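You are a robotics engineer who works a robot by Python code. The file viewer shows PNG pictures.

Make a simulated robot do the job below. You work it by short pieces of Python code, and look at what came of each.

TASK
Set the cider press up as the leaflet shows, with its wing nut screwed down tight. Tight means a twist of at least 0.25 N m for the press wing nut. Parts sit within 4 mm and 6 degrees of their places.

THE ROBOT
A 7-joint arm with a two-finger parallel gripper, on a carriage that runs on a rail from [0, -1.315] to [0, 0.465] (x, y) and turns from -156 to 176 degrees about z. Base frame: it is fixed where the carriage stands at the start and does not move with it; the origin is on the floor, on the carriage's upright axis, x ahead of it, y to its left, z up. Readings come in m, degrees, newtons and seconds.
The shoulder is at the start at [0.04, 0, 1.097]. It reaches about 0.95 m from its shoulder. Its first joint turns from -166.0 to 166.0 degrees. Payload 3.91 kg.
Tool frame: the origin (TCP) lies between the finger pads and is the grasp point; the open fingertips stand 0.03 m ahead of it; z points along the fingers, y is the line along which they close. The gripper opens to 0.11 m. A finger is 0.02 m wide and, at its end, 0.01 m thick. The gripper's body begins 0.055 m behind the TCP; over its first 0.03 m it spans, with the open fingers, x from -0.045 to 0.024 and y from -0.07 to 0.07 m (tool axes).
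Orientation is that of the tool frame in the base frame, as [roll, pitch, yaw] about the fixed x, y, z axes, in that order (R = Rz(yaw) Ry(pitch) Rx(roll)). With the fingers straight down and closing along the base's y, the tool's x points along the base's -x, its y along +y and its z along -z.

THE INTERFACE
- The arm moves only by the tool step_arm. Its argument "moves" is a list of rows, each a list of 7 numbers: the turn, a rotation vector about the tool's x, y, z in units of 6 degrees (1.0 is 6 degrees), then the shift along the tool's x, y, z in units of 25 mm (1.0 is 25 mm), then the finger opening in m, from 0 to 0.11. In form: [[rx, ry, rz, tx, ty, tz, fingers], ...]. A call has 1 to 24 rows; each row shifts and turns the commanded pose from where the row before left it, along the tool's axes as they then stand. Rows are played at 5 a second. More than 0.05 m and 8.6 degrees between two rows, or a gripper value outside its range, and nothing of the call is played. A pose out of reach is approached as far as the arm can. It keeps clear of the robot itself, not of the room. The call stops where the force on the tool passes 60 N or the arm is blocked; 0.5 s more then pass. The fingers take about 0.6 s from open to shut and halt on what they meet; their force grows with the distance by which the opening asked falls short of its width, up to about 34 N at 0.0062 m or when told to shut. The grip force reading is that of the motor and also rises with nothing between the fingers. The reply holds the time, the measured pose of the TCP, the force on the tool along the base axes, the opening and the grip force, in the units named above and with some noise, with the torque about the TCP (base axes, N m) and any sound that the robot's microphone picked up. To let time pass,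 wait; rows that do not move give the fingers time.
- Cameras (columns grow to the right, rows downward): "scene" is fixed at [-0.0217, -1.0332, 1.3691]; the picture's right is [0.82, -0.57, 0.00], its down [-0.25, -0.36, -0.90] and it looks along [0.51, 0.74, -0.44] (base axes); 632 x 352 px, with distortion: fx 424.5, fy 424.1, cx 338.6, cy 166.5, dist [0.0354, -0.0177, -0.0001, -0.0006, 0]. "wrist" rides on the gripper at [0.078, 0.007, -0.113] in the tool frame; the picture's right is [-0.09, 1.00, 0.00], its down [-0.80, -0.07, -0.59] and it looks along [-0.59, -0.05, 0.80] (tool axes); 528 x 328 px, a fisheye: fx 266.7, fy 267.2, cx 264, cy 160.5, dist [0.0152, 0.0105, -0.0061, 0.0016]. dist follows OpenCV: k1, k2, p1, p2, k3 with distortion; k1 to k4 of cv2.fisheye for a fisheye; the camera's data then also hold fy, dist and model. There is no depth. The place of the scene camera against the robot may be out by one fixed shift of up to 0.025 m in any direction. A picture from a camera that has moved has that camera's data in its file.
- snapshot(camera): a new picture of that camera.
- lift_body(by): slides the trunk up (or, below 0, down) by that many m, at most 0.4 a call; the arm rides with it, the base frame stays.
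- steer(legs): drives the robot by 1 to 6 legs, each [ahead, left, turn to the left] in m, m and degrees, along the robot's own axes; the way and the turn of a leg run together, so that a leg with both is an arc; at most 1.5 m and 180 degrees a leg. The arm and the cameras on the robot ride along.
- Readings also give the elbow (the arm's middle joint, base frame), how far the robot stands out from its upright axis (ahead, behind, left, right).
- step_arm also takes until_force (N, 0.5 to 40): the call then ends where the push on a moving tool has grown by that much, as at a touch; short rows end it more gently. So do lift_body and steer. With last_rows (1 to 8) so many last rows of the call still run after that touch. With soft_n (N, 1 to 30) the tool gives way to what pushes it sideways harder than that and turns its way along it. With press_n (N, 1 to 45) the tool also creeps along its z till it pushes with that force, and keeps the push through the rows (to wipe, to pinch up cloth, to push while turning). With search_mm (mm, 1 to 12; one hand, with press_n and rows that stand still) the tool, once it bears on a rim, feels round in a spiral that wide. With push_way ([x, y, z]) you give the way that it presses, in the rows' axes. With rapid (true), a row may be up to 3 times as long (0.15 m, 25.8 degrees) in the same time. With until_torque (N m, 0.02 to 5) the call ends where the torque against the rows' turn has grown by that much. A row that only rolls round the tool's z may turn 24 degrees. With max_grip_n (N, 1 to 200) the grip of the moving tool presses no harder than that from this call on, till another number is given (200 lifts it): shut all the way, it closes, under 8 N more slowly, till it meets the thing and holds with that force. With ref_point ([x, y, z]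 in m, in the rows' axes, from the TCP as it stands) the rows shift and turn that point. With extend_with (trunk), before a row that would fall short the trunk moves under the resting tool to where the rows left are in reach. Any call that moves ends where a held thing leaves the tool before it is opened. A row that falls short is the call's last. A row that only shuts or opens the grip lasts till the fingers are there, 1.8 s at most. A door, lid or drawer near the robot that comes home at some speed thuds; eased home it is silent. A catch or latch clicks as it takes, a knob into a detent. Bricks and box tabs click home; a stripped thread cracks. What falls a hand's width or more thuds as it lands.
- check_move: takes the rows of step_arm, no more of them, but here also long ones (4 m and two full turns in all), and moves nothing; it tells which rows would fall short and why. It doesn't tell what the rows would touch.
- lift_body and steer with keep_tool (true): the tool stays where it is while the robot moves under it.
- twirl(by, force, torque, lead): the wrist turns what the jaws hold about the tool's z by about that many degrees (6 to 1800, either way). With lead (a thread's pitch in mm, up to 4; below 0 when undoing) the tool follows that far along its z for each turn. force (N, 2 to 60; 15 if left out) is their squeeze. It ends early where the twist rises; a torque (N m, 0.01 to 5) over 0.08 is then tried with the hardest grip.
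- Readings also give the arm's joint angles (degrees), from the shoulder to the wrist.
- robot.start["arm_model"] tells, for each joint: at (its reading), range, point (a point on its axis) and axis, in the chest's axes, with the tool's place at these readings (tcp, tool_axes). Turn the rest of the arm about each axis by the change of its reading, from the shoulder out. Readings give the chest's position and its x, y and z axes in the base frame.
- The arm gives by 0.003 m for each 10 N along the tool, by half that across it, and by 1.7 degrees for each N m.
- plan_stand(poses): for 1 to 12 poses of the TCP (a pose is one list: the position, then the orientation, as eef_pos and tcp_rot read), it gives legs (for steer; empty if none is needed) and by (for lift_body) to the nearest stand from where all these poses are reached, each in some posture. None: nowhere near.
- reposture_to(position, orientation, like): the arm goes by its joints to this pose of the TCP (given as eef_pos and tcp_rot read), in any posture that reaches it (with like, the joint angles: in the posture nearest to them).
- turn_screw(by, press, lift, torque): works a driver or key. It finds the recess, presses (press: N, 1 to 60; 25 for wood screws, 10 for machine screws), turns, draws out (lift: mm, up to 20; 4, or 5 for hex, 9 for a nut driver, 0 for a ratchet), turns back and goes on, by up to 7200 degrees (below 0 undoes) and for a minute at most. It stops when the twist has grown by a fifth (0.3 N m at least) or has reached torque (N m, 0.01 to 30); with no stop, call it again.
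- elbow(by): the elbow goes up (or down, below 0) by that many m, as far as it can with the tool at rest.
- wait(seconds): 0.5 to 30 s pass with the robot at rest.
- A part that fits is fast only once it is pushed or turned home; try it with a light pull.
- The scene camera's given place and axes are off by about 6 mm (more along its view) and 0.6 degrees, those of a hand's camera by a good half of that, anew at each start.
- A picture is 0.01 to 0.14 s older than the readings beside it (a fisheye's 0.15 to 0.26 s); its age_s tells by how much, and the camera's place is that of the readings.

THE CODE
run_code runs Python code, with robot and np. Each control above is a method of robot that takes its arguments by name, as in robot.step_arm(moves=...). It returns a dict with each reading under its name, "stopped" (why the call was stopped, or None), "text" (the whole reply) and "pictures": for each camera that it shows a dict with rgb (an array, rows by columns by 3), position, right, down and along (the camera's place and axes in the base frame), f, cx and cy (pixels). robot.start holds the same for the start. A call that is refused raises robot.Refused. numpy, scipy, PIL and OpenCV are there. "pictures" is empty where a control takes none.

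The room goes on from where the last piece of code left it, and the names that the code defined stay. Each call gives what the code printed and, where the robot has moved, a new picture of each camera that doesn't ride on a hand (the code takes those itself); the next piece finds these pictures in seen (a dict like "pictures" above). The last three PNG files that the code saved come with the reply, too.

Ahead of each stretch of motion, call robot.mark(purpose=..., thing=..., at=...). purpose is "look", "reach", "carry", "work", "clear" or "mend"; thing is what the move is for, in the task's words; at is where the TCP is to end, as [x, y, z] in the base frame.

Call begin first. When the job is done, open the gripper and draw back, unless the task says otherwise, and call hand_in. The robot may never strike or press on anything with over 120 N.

Request:
begin()

```text
The code runs in /workdir/runs/start0.
time: 0.0
eef_pos: [0.1317, -0.4152, 1.2458]
tcp_rot: [-179.9, 0.0, -180.0]
contact_force: [0.3, -0.3, -0.2]
moment: [0.01, 0.0, -0.01]
gripper_width: 0.11
grasp_force: 0.1
joint angles: [32.3, 5.9, -49.2, 95.6, 4.5, 80.6, -82.2]
elbow: [0.0776, -0.0603, 1.4726]
trunk travel left (down, up): [-0.542, 0.048]
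robot x, y, heading: [0.0017, -0.0028, -0.2]
stands out: [0.209, 0.209, 0.675, 1.525]
chest position: [0.0001, -0.0002, 1.097]
chest axes: [[1.0, 0.0, 0.0], [0.0, 1.0, 0.0], [0.0, 0.0, 1.0]]
at 0 s; pictures: scene
```

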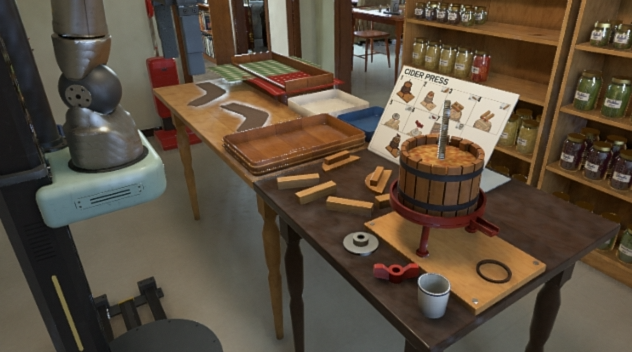

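```python
from PIL import Image
import cv2
print(robot.start.keys())
print(robot.start['arm_model'])
s=robot.snapshot(camera='scene'); w=robot.snapshot(camera='wrist')
ps=s['pictures']['scene']; pw=w['pictures']['wrist']
print({k:v for k,v in ps.items() if k!='rgb'})
print({k:v for k,v in pw.items() if k!='rgb'})
Image.fromarray(ps['rgb']).crop((260,50,632,352)).resize((372*4,302*4),Image.LANCZOS).save('a.png')
Image.fromarray(ps['rgb']).crop((360,55,530,195)).resize((170*7,140*7),Image.LANCZOS).save('b.png')
Image.fromarray(pw['rgb']).resize((1056,656),Image.LANCZOS).save('c.png')
```

```text
dict_keys(['stopped', 'text', 'time', 'eef_pos', 'tcp_rot', 'contact_force', 'moment', 'gripper_width', 'grasp_force', 'joint angles', 'elbow', 'trunk travel left (down, up)', 'robot x, y, heading', 'stands out', 'chest position', 'chest axes', 'pictures', 'arm_model'])
{'at': [32.34, 5.91, -49.22, 95.6, 4.53, 80.56, -82.15], 'range': [[-164.0, 164.0], [-84.0, 118.0], [-147.0, 147.0], [2.0, 147.0], [-164.0, 164.0], [-115.0, 115.0], [-172.0, 172.0]], 'point': [[0.04, 0.0, -0.16], [0.04, 0.0, 0.0], [0.0499, -0.0063, 0.1134], [0.0785, -0.0582, 0.3754], [0.0978, -0.1765, 0.3937], [0.1308, -0.4158, 0.3536], [0.1308, -0.4158, 0.2836]], 'axis': [[0.0, 0.0, -1.0], [0.535, 0.8449, 0.0], [0.0869, -0.0551, 0.9947], [0.9858, 0.1489, -0.0779], [0.1347, -0.9772, -0.1639], [0.9906, 0.1365, 0.0001], [0.0001, -0.0001, -1.0]], 'slides': [False, False, False, False, False, False, False], 'tcp': [0.1308, -0.4158, 0.1486], 'tool_axes': [[-1.0, 0.0, -0.0001], [0.0, 1.0, -0.0001], [0.0001, -0.0001, -1.0]]}
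{'position': array([-0.0217, -1.0332,  1.3691]), 'right': array([ 0.8229, -0.5682,  0.    ]), 'down': array([-0.251 , -0.3636, -0.8971]), 'along': array([ 0.5097,  0.7382, -0.4418]), 'f': 424.5, 'cx': 338.6, 'cy': 166.5, 'fy': 424.1, 'dist': array([ 0.0354, -0.0177, -0.0001, -0.0006,  0.    ]), 'model': 'radial', 'age_s': 0.059}
{'position': array([ 0.0538, -0.4092,  1.3592]), 'right': array([ 0.0873,  0.9962, -0.001 ]), 'down': array([ 0.8006, -0.0696,  0.595 ]), 'along': array([ 0.5927, -0.0527, -0.8037]), 'f': 266.7, 'cx': 264.0, 'cy': 160.5, 'fy': 267.2, 'dist': array([ 0.0152,  0.0105, -0.0061,  0.0016]), 'model': 'fisheye', 'age_s': 0.179}
at 0 s; pictures: a.png, b.png, c.png
```

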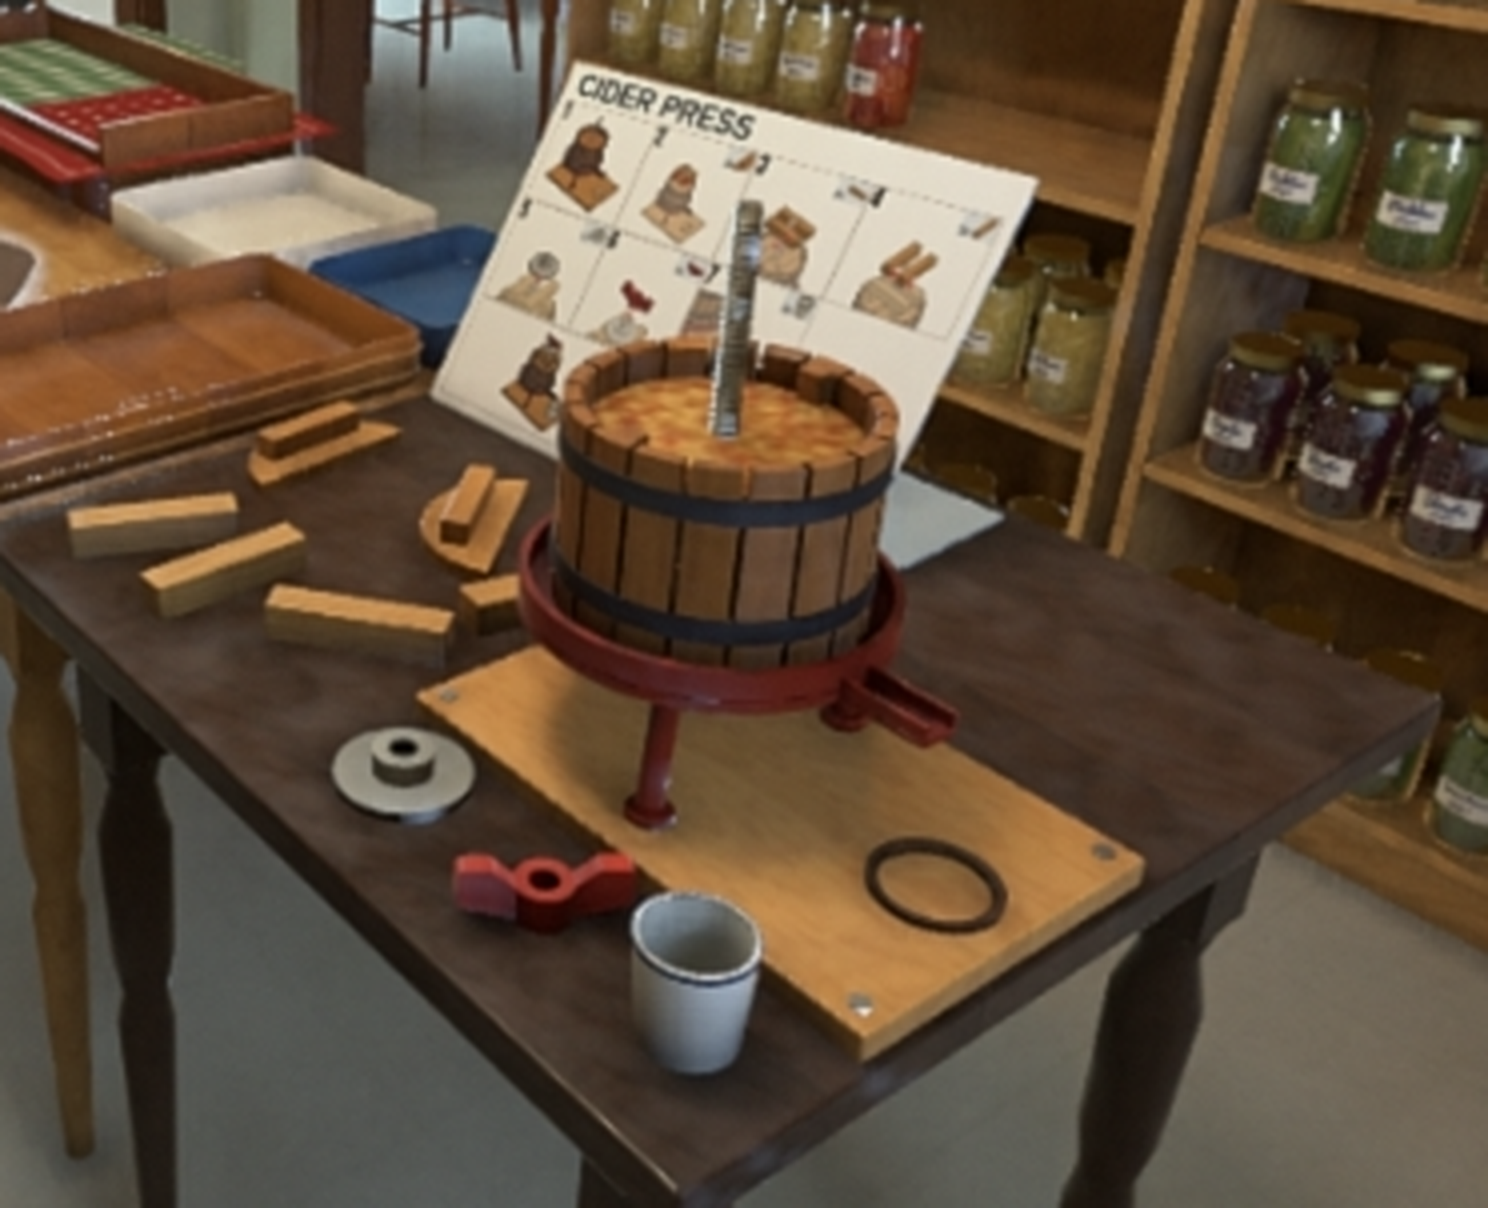

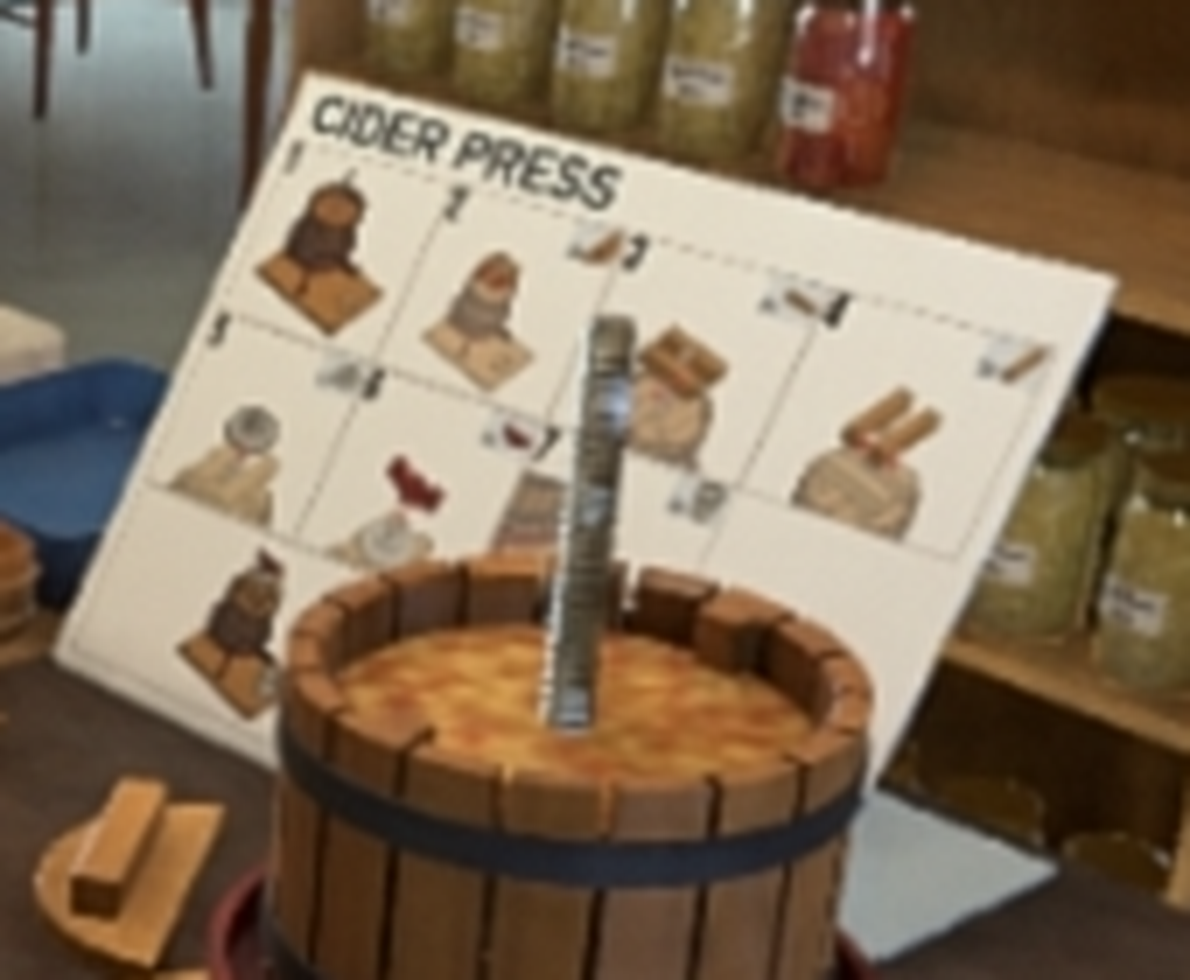

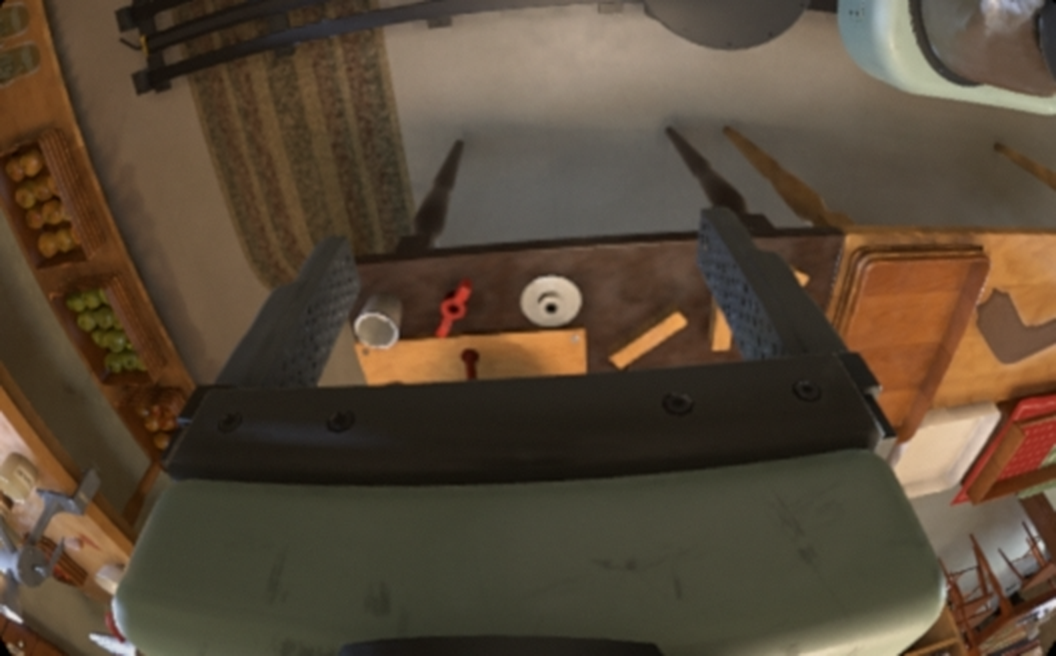

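```python
from scipy.spatial.transform import Rotation as Rot
from scipy.optimize import least_squares
from PIL import ImageDraw
np.set_printoptions(precision=4,suppress=True,linewidth=150)
def Kof(p): return np.array([[p['f'],0,p['cx']],[0,p['fy'],p['cy']],[0,0,1.]])
def Rc(p): return np.array([p['right'],p['down'],p['along']],float).T
def ray(p,uv):
    uv=np.array(uv,float).reshape(-1,1,2)
    if p['model']=='fisheye':
        x=(uv[:,0,0]-p['cx'])/p['f']; y=(uv[:,0,1]-p['cy'])/p['fy']
        td=np.hypot(x,y); th=td.copy(); k=p['dist']
        for i in range(20):
            th=td/(1+k[0]*th**2+k[1]*th**4+k[2]*th**6+k[3]*th**8)
        s=np.sin(th)/np.maximum(td,1e-9)
        d=np.c_[x*s,y*s,np.cos(th)]
    else:
        n=cv2.undistortPoints(uv,Kof(p),np.array(p['dist'])).reshape(-1,2)
        d=np.c_[n,np.ones(len(n))]
    d=d@Rc(p).T
    d/=np.linalg.norm(d,axis=1)[:,None]
    return d if len(d)>1 else d[0]
def proj(p,X):
    X=np.array(X,float).reshape(-1,3)
    c=(X-p['position'])@Rc(p); k=p['dist']
    if p['model']=='fisheye':
        r=np.hypot(c[:,0],c[:,1]); th=np.arctan2(r,c[:,2])
        td=th*(1+k[0]*th**2+k[1]*th**4+k[2]*th**6+k[3]*th**8)
        uv=np.c_[p['f']*td*c[:,0]/np.maximum(r,1e-9)+p['cx'],p['fy']*td*c[:,1]/np.maximum(r,1e-9)+p['cy']]
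    else:
        uv=cv2.projectPoints(c,np.zeros(3),np.zeros(3),Kof(p),np.array(k))[0].reshape(-1,2)
    return uv if len(uv)>1 else uv[0]
def onz(p,uv,z):
    d=np.atleast_2d(ray(p,uv)); t=(z-p['position'][2])/d[:,2]
    X=p['position']+d*t[:,None]
    return X if len(X)>1 else X[0]
def tri(obs):
    A=np.zeros((3,3));b=np.zeros(3)
    for p,uv in obs:
        d=ray(p,uv);M=np.eye(3)-np.outer(d,d);A+=M;b+=M@p['position']
    X=np.linalg.solve(A,b)
    return X,[np.round(proj(p,X)-uv,1).tolist() for p,uv in obs]
def snap(cam,n=6):
    ims=[]
    for i in range(n):
        p=robot.snapshot(camera=cam)['pictures'][cam]; ims.append(p['rgb'].astype(float))
    p=dict(p); p['rgb']=np.mean(ims,0).round().astype(np.uint8); return p
def crop(p,box,s,name,grid=10,pts=None,gam=1.0,lines=None):
    rgb=p['rgb']
    if gam!=1: rgb=(255*(rgb/255.)**gam).astype(np.uint8)
    im=Image.fromarray(rgb).crop(box).resize((int((box[2]-box[0])*s),int((box[3]-box[1])*s)),Image.BICUBIC)
    d=ImageDraw.Draw(im)
    f=lambda u,v:((u+.5-box[0])*s,(v+.5-box[1])*s)
    if grid:
        for u in range((box[0]//grid+1)*grid,box[2],grid):
            x=f(u,0)[0]; d.line([(x,0),(x,7)],fill='cyan'); d.text((x-8,8),str(u),fill='cyan')
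        for v in range((box[1]//grid+1)*grid,box[3],grid):
            y=f(0,v)[1]; d.line([(0,y),(7,y)],fill='cyan'); d.text((9,y-5),str(v),fill='cyan')
    if pts is not None:
        for u,v in np.array(pts).reshape(-1,2):
            x,y=f(u,v); d.ellipse([x-1.5,y-1.5,x+1.5,y+1.5],fill='lime')
    if lines is not None:
        for L in lines:
            d.line([f(u,v) for u,v in L],fill='lime',width=1)
    im.save(name)
S0=snap('scene',12); W0=snap('wrist',12)
print(robot.snapshot(camera='scene')['text'])
def c2(x,y): return (260+x/4-.5,50+y/4-.5)
def w2(x,y): return (x/2-.5,y/2-.5)
for n,a,b in [('washer hole',(403,747),(551,307)),('nut',(545,879),(454,310)),('screw1',(449,695),(576,338)),('screw2',(860,1003),(365,351)),('cup',(697,935),(376,330)),('boardc',(417,694),(585,329))]:
    print(n,tri([(S0,c2(*a)),(W0,w2(*b))]))
crop(S0,(360,55,530,195),8,'a.png')
crop(S0,(265,135,415,225),9,'b.png')
crop(W0,(160,105,430,200),5,'c.png')
```

```text
taken
washer hole (array([ 0.4533, -0.417 ,  0.8054]), [[-3.3, 3.1], [-0.2, 4.0]])
nut (array([ 0.4483, -0.5425,  0.802 ]), [[-3.3, 3.2], [-0.2, 3.5]])
screw1 (array([ 0.5107, -0.3865,  0.8008]), [[-3.1, 3.1], [-0.2, 3.8]])
screw2 (array([ 0.512 , -0.6856,  0.7973]), [[-3.9, 4.2], [-0.2, 3.6]])
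cup (array([ 0.4472, -0.6414,  0.8374]), [[-4.1, 4.2], [-0.2, 4.1]])
boardc (array([ 0.4968, -0.374 ,  0.8001]), [[-3.1, 3.0], [-0.2, 3.8]])
at 0 s; pictures: a.png, b.png, c.png
```

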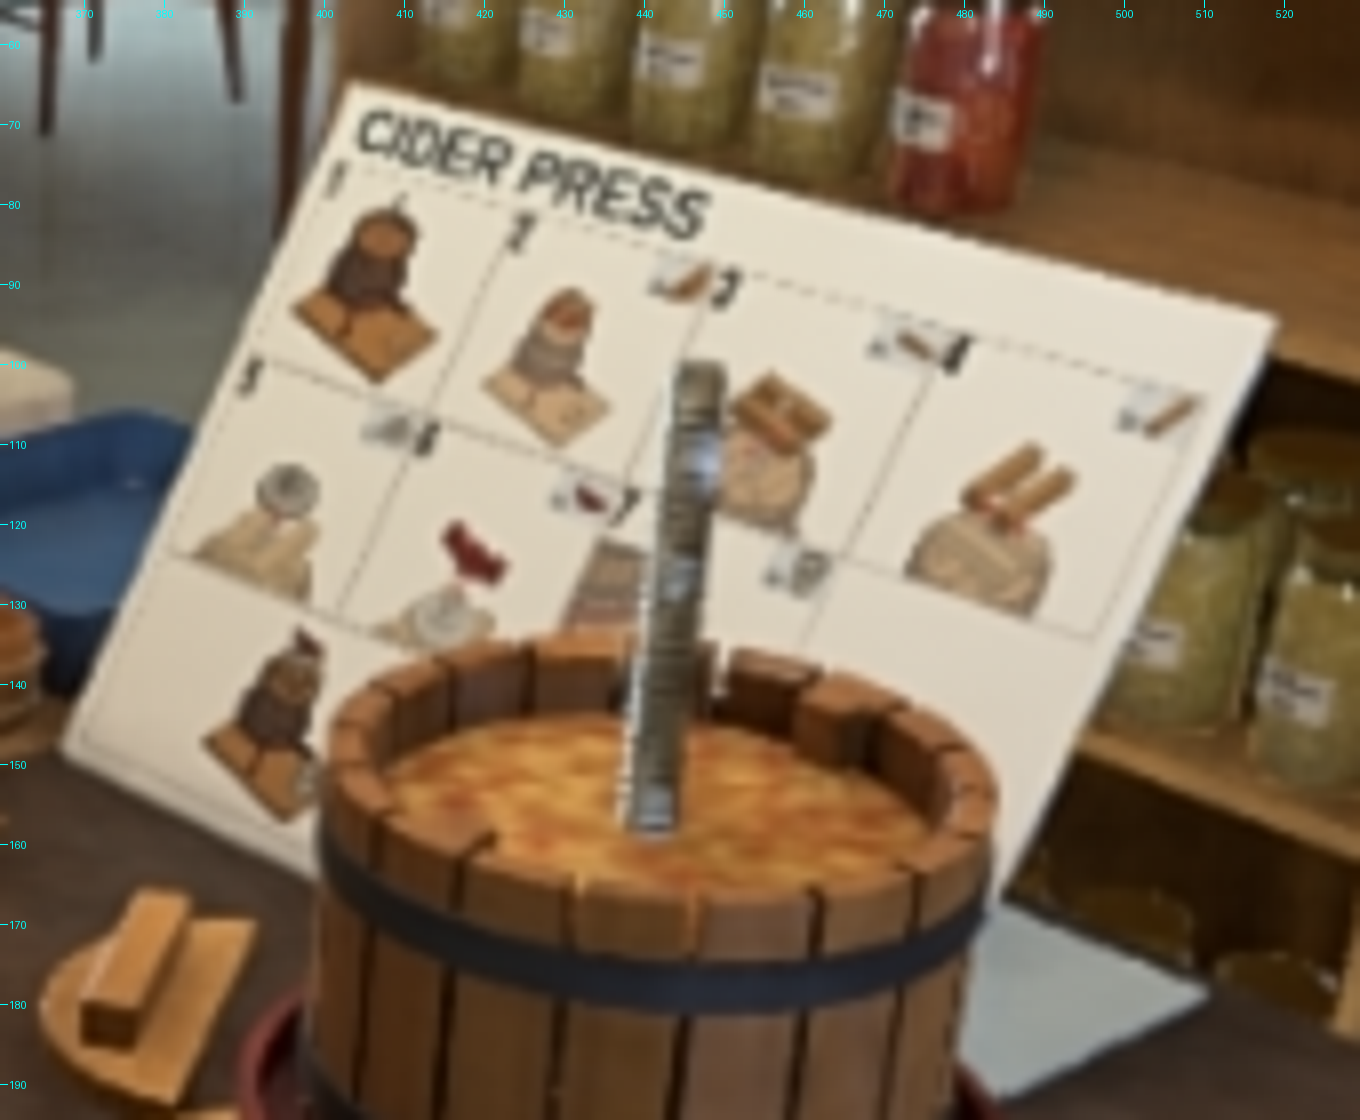

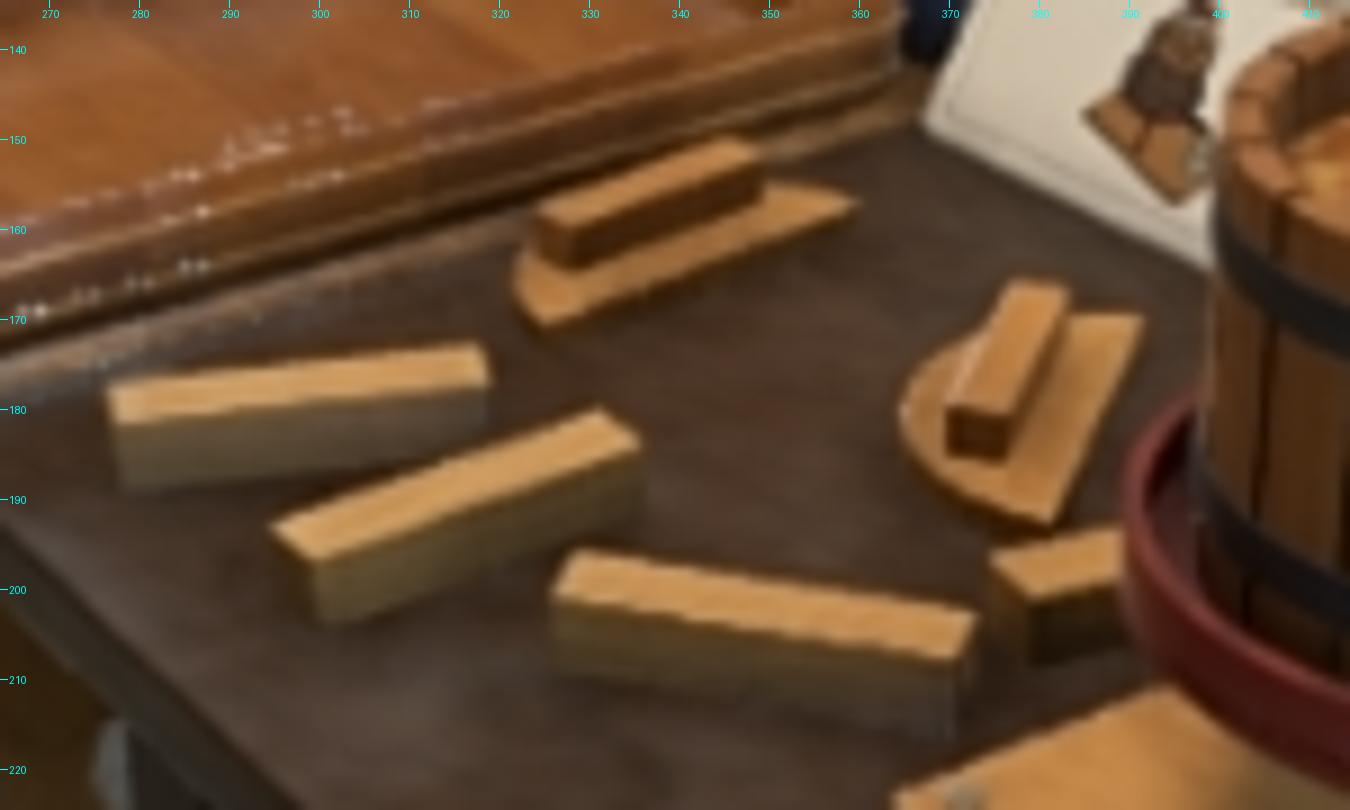

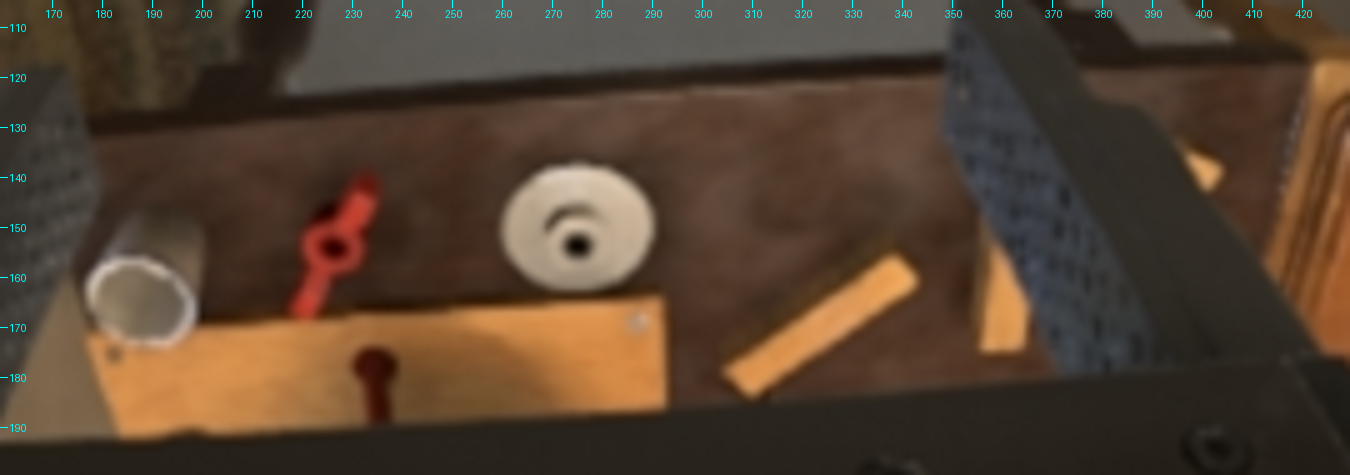

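```python
zt=0.775
A=lambda x,y:(360+x/8-.5,55+y/8-.5)
B=lambda x,y:(265+x/9-.5,135+y/9-.5)
print('leaf BL',onz(S0,A(60,752),zt),'bottom edge',onz(S0,A(310,885),zt))
for n,uv in [('TL',A(350,80)),('TR',A(1278,320))]:
    for z in (0.95,1.0,1.02,1.05): print(n,onz(S0,uv,z))
print('foot',onz(S0,A(1210,993),zt))
def show(n,pts,z):
    X=onz(S0,[B(*p) for p in pts],z); print(n,X.mean(0),X[:,:2].round(3).tolist(),[round(np.linalg.norm(X[i]-X[i-1]),4) for i in range(len(X))])
show('b1',[(107,386),(478,343),(490,383),(115,425)],zt+.022)
show('b2',[(270,527),(601,408),(642,443),(316,562)],zt+.022)
show('b3',[(577,548),(977,615),(955,660),(552,598)],zt+.022)
show('b4',[(990,555),(1030,600),(1120,582)],zt+.022)
show('h1',[(535,208),(728,138),(762,155),(566,228)],zt+.028)
show('h1edge',[(540,326),(860,204)],zt+.008)
show('h2',[(1013,281),(1070,287),(1006,412),(946,403)],zt+.028)
show('h2edge',[(1143,316),(1055,523)],zt+.008)
for z in (0.96,0.98,1.0): print('spindle base',onz(S0,A(650,830),z))
for z in (1.08,1.1,1.12): print('spindle top',onz(S0,A(702,368),z))
print('ring',onz(S0,c2(935,884),0.795))
print('board',onz(S0,[c2(417,694),c2(862,1048),c2(1143,862)],0.795))
print('table',onz(S0,[c2(0,548),c2(690,1200),c2(1440,700)],zt))
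```

```text
leaf BL [0.825  0.0199 0.775 ] bottom edge [ 0.8258 -0.1404  0.775 ]
TL [1.2636 0.3337 0.95  ]
TL [1.1102 0.1706 1.    ]
TL [1.0489 0.1054 1.02  ]
TL [0.9569 0.0075 1.05  ]
TR [ 1.2773 -0.2264  0.95  ]
TR [ 1.1223 -0.3226  1.    ]
TR [ 1.0603 -0.3611  1.02  ]
TR [ 0.9673 -0.4189  1.05  ]
foot [ 1.0395 -0.3995  0.775 ]
b1 [ 0.5011 -0.0676  0.797 ] [[0.449, -0.034], [0.564, -0.076], [0.552, -0.102], [0.439, -0.059]] [np.float64(0.0272), np.float64(0.1219), np.float64(0.0289), np.float64(0.1205)]
b2 [ 0.5094 -0.1532  0.797 ] [[0.448, -0.143], [0.572, -0.137], [0.569, -0.163], [0.449, -0.169]] [np.float64(0.026), np.float64(0.1243), np.float64(0.0268), np.float64(0.1209)]
b3 [ 0.543  -0.2642  0.797 ] [[0.517, -0.206], [0.59, -0.304], [0.57, -0.32], [0.495, -0.226]] [np.float64(0.0297), np.float64(0.1225), np.float64(0.0258), np.float64(0.1199)]
b4 [ 0.6201 -0.2997  0.797 ] [[0.615, -0.279], [0.608, -0.306], [0.637, -0.313]] [np.float64(0.0401), np.float64(0.0277), np.float64(0.0291)]
h1 [ 0.6751 -0.0132  0.803 ] [[0.629, -0.009], [0.72, 0.002], [0.721, -0.017], [0.629, -0.029]] [np.float64(0.0199), np.float64(0.0913), np.float64(0.0193), np.float64(0.0927)]
h1edge [ 0.6769 -0.0452  0.783 ] [[0.602, -0.053], [0.752, -0.037]] [np.float64(0.1502), np.float64(0.1502)]
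h2 [ 0.6999 -0.1846  0.803 ] [[0.73, -0.149], [0.743, -0.164], [0.669, -0.221], [0.657, -0.205]] [np.float64(0.0921), np.float64(0.0193), np.float64(0.0936), np.float64(0.0194)]
h2edge [ 0.7179 -0.2107  0.783 ] [[0.776, -0.164], [0.66, -0.257]] [np.float64(0.1489), np.float64(0.1489)]
spindle base [ 0.6649 -0.4464  0.96  ]
spindle base [ 0.6314 -0.4751  0.98  ]
spindle base [ 0.5978 -0.5038  1.    ]
spindle top [ 0.7032 -0.4126  1.08  ]
spindle top [ 0.6531 -0.4555  1.1   ]
spindle top [ 0.6029 -0.4984  1.12  ]
ring [ 0.6272 -0.6477  0.795 ]
board [[ 0.5153 -0.362   0.795 ]
 [ 0.5068 -0.7001  0.795 ]
 [ 0.7302 -0.6969  0.795 ]]
table [[ 0.4015 -0.0184  0.775 ]
 [ 0.3968 -0.7038  0.775 ]
 [ 1.0484 -0.6986  0.775 ]]
at 0 s; pictures: none, as the robot has not moved
```

```python
from scipy.spatial.transform import Slerp
def RR(e): return Rot.from_euler('xyz',e,degrees=True).as_matrix()
R0=np.diag([-1.,1,-1])
def Rz(a): return Rot.from_euler('z',a,degrees=True).as_matrix()
def Ry(a): return Rot.from_euler('y',a,degrees=True).as_matrix()
def Rx(a): return Rot.from_euler('x',a,degrees=True).as_matrix()
def ori(yaw=0,pitch=0): return Rz(yaw)@Ry(-pitch)@R0
st=robot.start
cur={'p':np.array(st['eef_pos']),'R':RR(st['tcp_rot']),'g':0.11}
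for i in range(3):
    q=robot.snapshot(camera='wrist'); pp=q['pictures']['wrist']; print(q.keys(),pp['position'],pp['along'])
camT=cur['R'].T@(W0['position']-cur['p']); camR=cur['R'].T@Rc(W0); print(camT,camR.T)
def camat(p,R):
    c=dict(W0); c['position']=np.array(p)+R@camT; M=R@camR; c['right'],c['down'],c['along']=M.T; return c
def plan(wps,g=None,v=0.04,w=7.5,blend=0.04,start=None,ease=True):
    """wps: list of (p,R); corners rounded; returns rows"""
    p0,Rs=(cur['p'],cur['R']) if start is None else start
    P=[np.array(p0,float)]+[np.array(a[0],float) for a in wps]; Rl=[Rs]+[a[1] for a in wps]
    T=[0]
    for i in range(1,len(P)):
        ang=np.degrees(Rot.from_matrix(Rl[i-1].T@Rl[i]).magnitude())
        T.append(T[-1]+max(np.linalg.norm(P[i]-P[i-1])/v,ang/w,1e-3))
    T=np.array(T); P=np.array(P); sl=Slerp(T,Rot.from_matrix(Rl))
    lin=lambda t:np.array([np.interp(t,T,P[:,k]) for k in range(3)])
    def pos(t):
        for i in range(1,len(T)-1):
            b=min(blend/v,(T[i]-T[i-1])/2,(T[i+1]-T[i])/2)
            if b>0 and abs(t-T[i])<b:
                s=(t-T[i]+b)/(2*b); return (1-s)**2*lin(T[i]-b)+2*s*(1-s)*P[i]+s*s*lin(T[i]+b)
        return lin(t)
    n=max(1,int(np.ceil(T[-1]+(1 if ease else 0)-1e-6))); wt=np.ones(n)
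    if ease and n>2: wt[0]=wt[-1]=.5
    ts=np.minimum(np.cumsum(wt)/wt.sum()*T[-1],T[-1])
    rows=[]; pa,Ra=P[0],Rs; g0=cur['g']; g1=g0 if g is None else g
    for k,t in enumerate(ts):
        pb=pos(t); Rb=sl(t).as_matrix()
        rv=np.degrees(Rot.from_matrix(Ra.T@Rb).as_rotvec())/6; tr=Ra.T@(pb-pa)/.025
        rows.append([*rv.tolist(),*tr.tolist(),float(g1)]); pa,Ra=pb,Rb
    return rows
def upd(r,pr=True):
    global last; last=r
    cur['p']=np.array(r['eef_pos']); cur['R']=RR(r['tcp_rot'])
    if pr:
        print('t',r['time'],'pos',r['eef_pos'],'rot',r['tcp_rot'],'F',r['contact_force'],'M',r['moment'],'w',r['gripper_width'],'gf',r['grasp_force'],'\n  q',r['joint angles'],'stop',r['stopped'],{k:r[k] for k in r if k not in st})
    return r
def play(rows,**kw):
    n=int(np.ceil(len(rows)/24)); 
    for ch in np.array_split(np.arange(len(rows)),n):
        r=robot.step_arm(moves=[rows[i] for i in ch],**kw); cur['g']=rows[ch[-1]][6]
        if r['stopped']: break
    return upd(r)
def go(wps,g=None,v=0.04,w=7.5,blend=0.04,ease=True,**kw): return play(plan(wps,g,v,w,blend,ease=ease),**kw)
def chk(wps,start=None):
    pa,Ra=(cur['p'],cur['R']) if start is None else start; rows=[]
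    for pb,Rb in wps:
        pb=np.array(pb,float); rows.append([*(np.degrees(Rot.from_matrix(Ra.T@Rb).as_rotvec())/6).tolist(),*(Ra.T@(pb-pa)/.025).tolist(),cur['g']]); pa,Ra=pb,Rb
    print(robot.check_move(moves=rows)['text'])
P1=([0.42,-0.41,1.23],ori(0,5)); P2=([0.59,-0.36,1.19],ori(0,6)); P3=([0.73,-0.2,1.07],ori(0,42))
for P in (P1,P2):
    print(proj(camat(*P),[[0.53,-0.49,1],[0.71,-0.49,1],[0.62,-0.58,1],[0.62,-0.4,1],[0.62,-0.49,1.11],[0.7,-0.18,.8],[0.675,-0.01,.8]]).round().tolist())
print(proj(camat(*P3),[[0.825,0.02,.775],[0.825,-0.42,.775],[0.96,0.02,1.05],[0.96,-0.42,1.05],[.825,-.2,.775],[.96,-.2,1.05]]).round().tolist())
chk([P1,P2,P3])
```

```text
dict_keys(['stopped', 'text', 'taken', 'pictures']) [ 0.0538 -0.4092  1.3592] [ 0.5927 -0.0527 -0.8037]
dict_keys(['stopped', 'text', 'taken', 'pictures']) [ 0.0538 -0.4092  1.3592] [ 0.5927 -0.0527 -0.8037]
dict_keys(['stopped', 'text', 'taken', 'pictures']) [ 0.0538 -0.4092  1.3592] [ 0.5927 -0.0527 -0.8037]
[ 0.0779  0.0058 -0.1134] [[-0.0873  0.9962 -0.0007]
 [-0.8006 -0.0706 -0.5949]
 [-0.5927 -0.0513  0.8038]]
[[216.0, 114.0], [235.0, 194.0], [177.0, 163.0], [280.0, 155.0], [219.0, 211.0], [364.0, 122.0], [424.0, 112.0]]
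[[141.0, 8.0], [179.0, 135.0], [103.0, 90.0], [232.0, 68.0], [126.0, 131.0], [357.0, 61.0], [430.0, 52.0]]
[[408.0, -40.0], [111.0, -13.0], [420.0, 164.0], [131.0, 184.0], [256.0, -44.0], [275.0, 176.0]]
every row is in reach
at 0 s; pictures: scene
```

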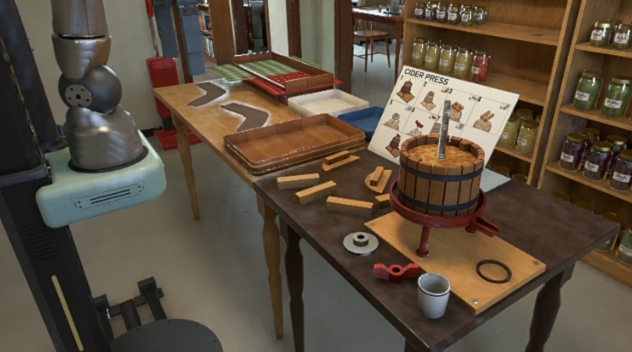

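```python
P1=([0.45,-0.42,1.24],ori(0,6)); P2=([0.58,-0.40,1.20],ori(0,6))
views={}
def look(name,n=6):
    import time; time.sleep(0.3)
    w=snap('wrist',n); s=snap('scene',n)
    views[name]=dict(w=w,s=s,p=cur['p'].copy(),R=cur['R'].copy(),g=last['gripper_width']); return w,s
last=st; views['0']=dict(w=W0,s=S0,p=cur['p'].copy(),R=cur['R'].copy(),g=.11)
robot.mark(purpose='look',thing='cider press and leaflet',at=[0.73,-0.2,1.07])
go([P1]); W1,S1=look('1')
crop(W1,(0,0,528,220),3,'a.png',grid=20)
```

```text
t 2.3 pos [0.4501, -0.4201, 1.2417] rot [180.0, 5.7, 179.9] F [0.5, 0.2, -0.9] M [0.01, -0.02, -0.02] w 0.11 gf 0.1 
  q [25.9, 31.7, -37.6, 63.0, 23.6, 87.8, -58.8] stop None {"joints allow a turn about the tool's z of": [250.0, -120.0]}
at 2 s; pictures: scene, a.png
```

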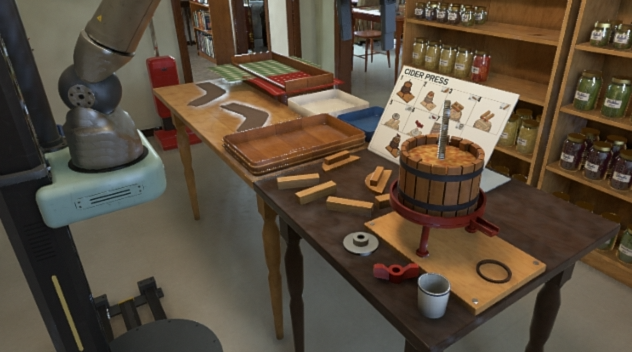

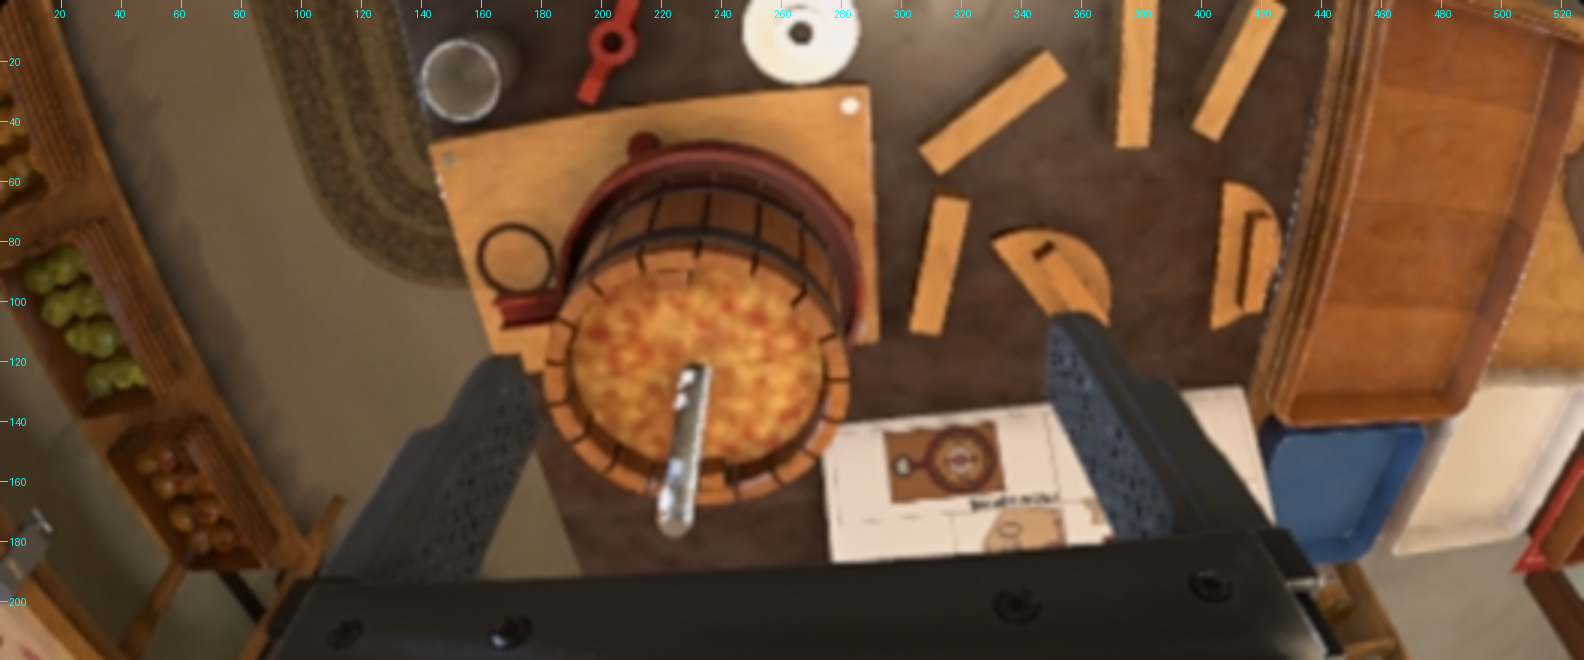

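```python
P2=([0.585,-0.40,1.185],ori(0,8))
go([P2]); W2,S2=look('2')
crop(W2,(0,0,528,220),3,'a.png',grid=20)
P3=([0.71,-0.21,1.04],ori(0,36))
go([P3]); W3,S3=look('3',12)
Image.fromarray(W3['rgb']).crop((60,0,470,210)).rotate(180).resize((410*4,210*4),Image.LANCZOS).save('b.png')
```

```text
t 3.8 pos [0.5835, -0.3991, 1.1867] rot [179.7, 8.3, 179.8] F [0.2, 0.6, 0.6] M [0.01, -0.01, 0.0] w 0.11 gf 0.1 
  q [25.7, 47.0, -31.9, 43.8, 29.0, 88.0, -46.9] stop None {"joints allow a turn about the tool's z of": [230.0, -130.0]}
t 5.8 pos [0.7107, -0.2084, 1.0371] rot [-179.6, 35.8, -179.6] F [0.1, 0.0, -0.5] M [0.02, -0.02, -0.02] w 0.11 gf 0.1 
  q [8.0, 40.1, -19.4, 84.5, 50.0, 31.0, -57.5] stop None {"joints allow a turn about the tool's z of": [240.0, -190.0]}
at 6 s; pictures: scene, a.png, b.png
```

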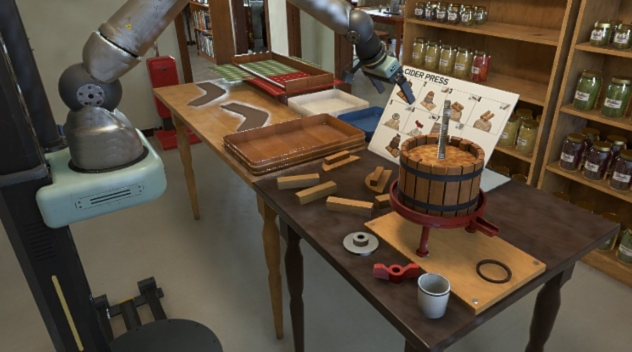

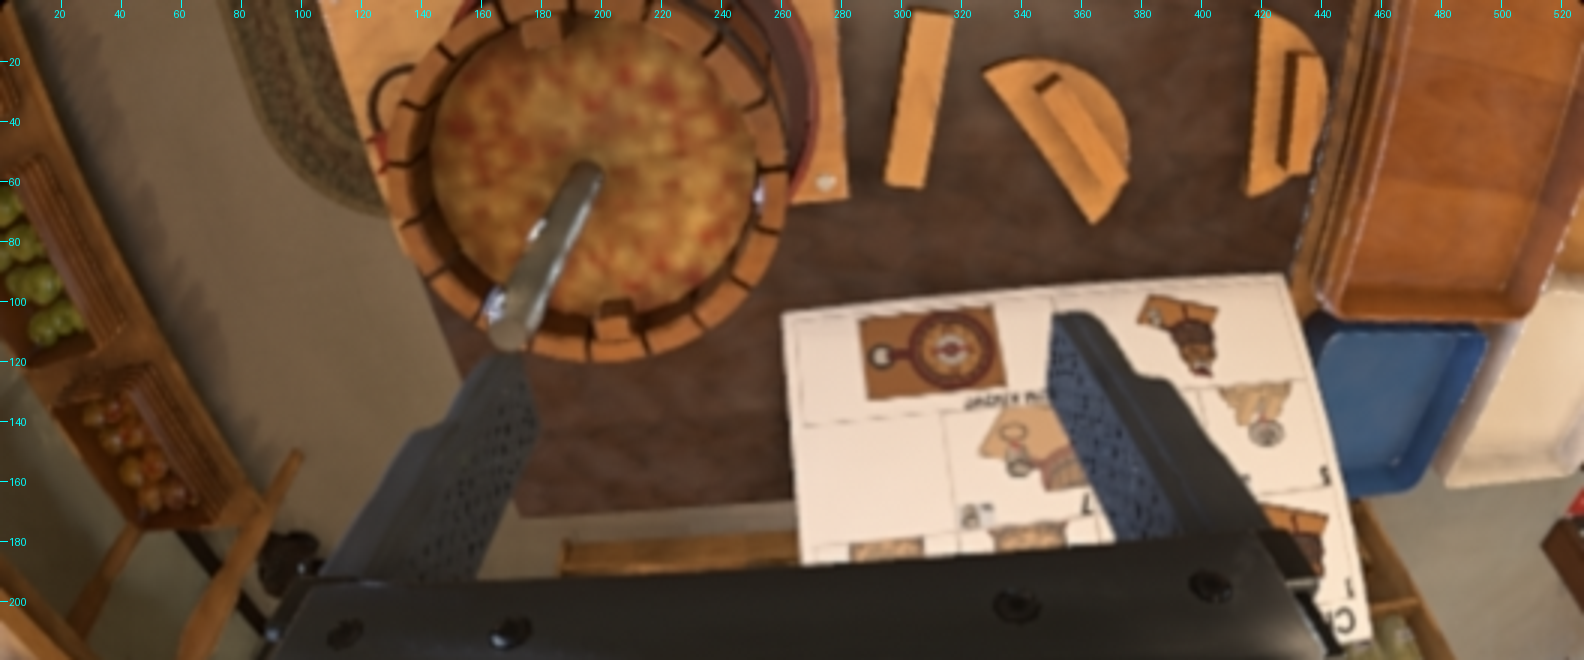

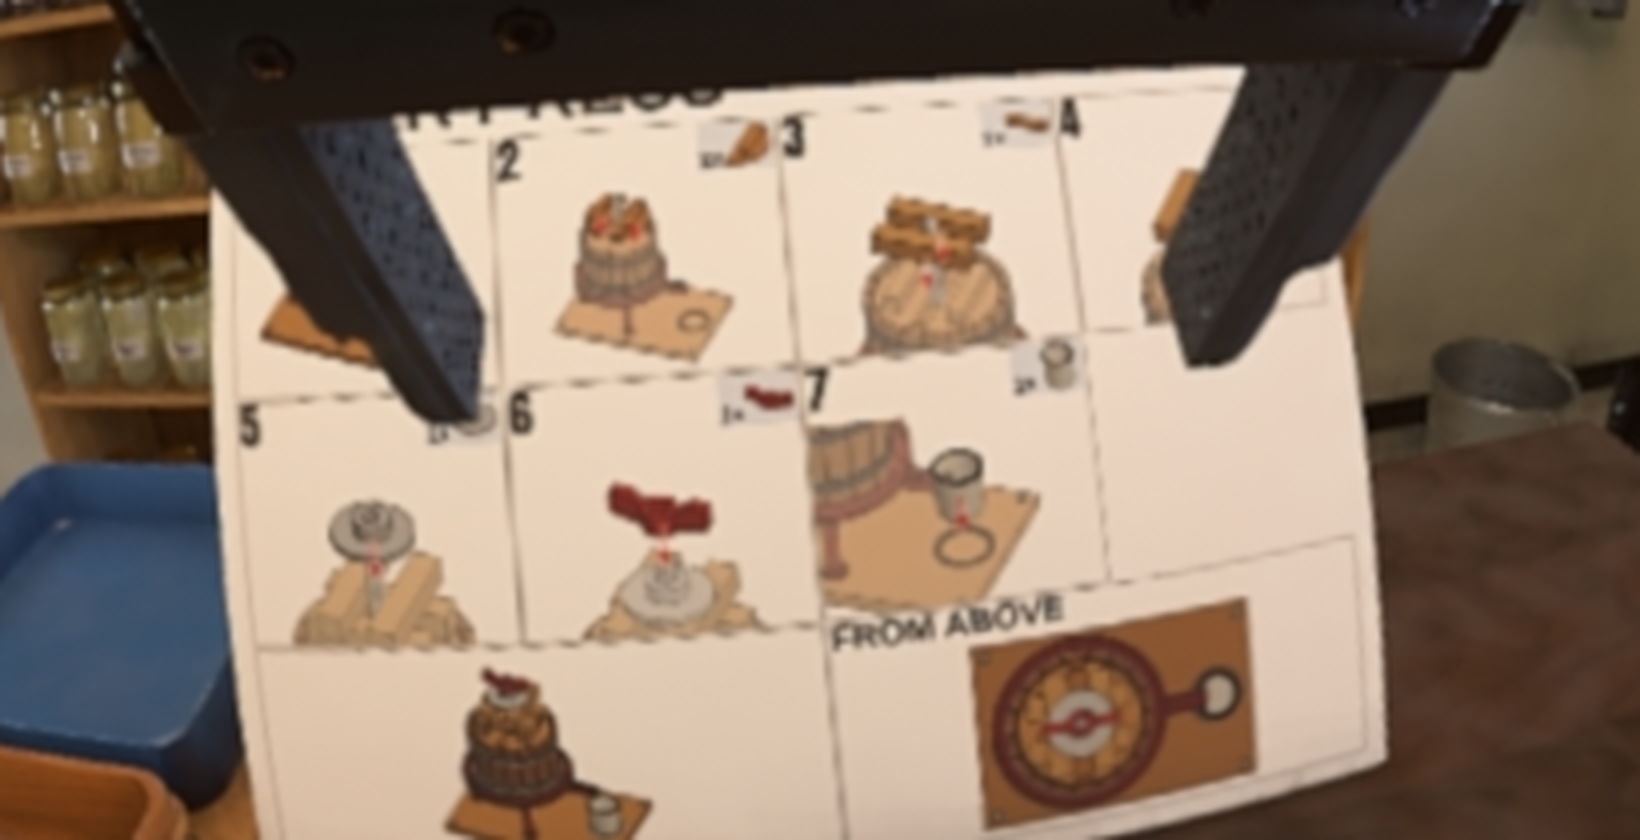

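```python
def rc(p,box,s,name):
    Image.fromarray(p['rgb']).crop(box).rotate(180).resize((int((box[2]-box[0])*s),int((box[3]-box[1])*s)),Image.LANCZOS).save(name)
rc(W3,(150,0,235,66),16,'a.png')
rc(W3,(195,112,345,190),10,'b.png')
rc(W3,(265,0,410,100),10,'c.png')
```

```text
at 6 s; pictures: a.png, b.png, c.png
```

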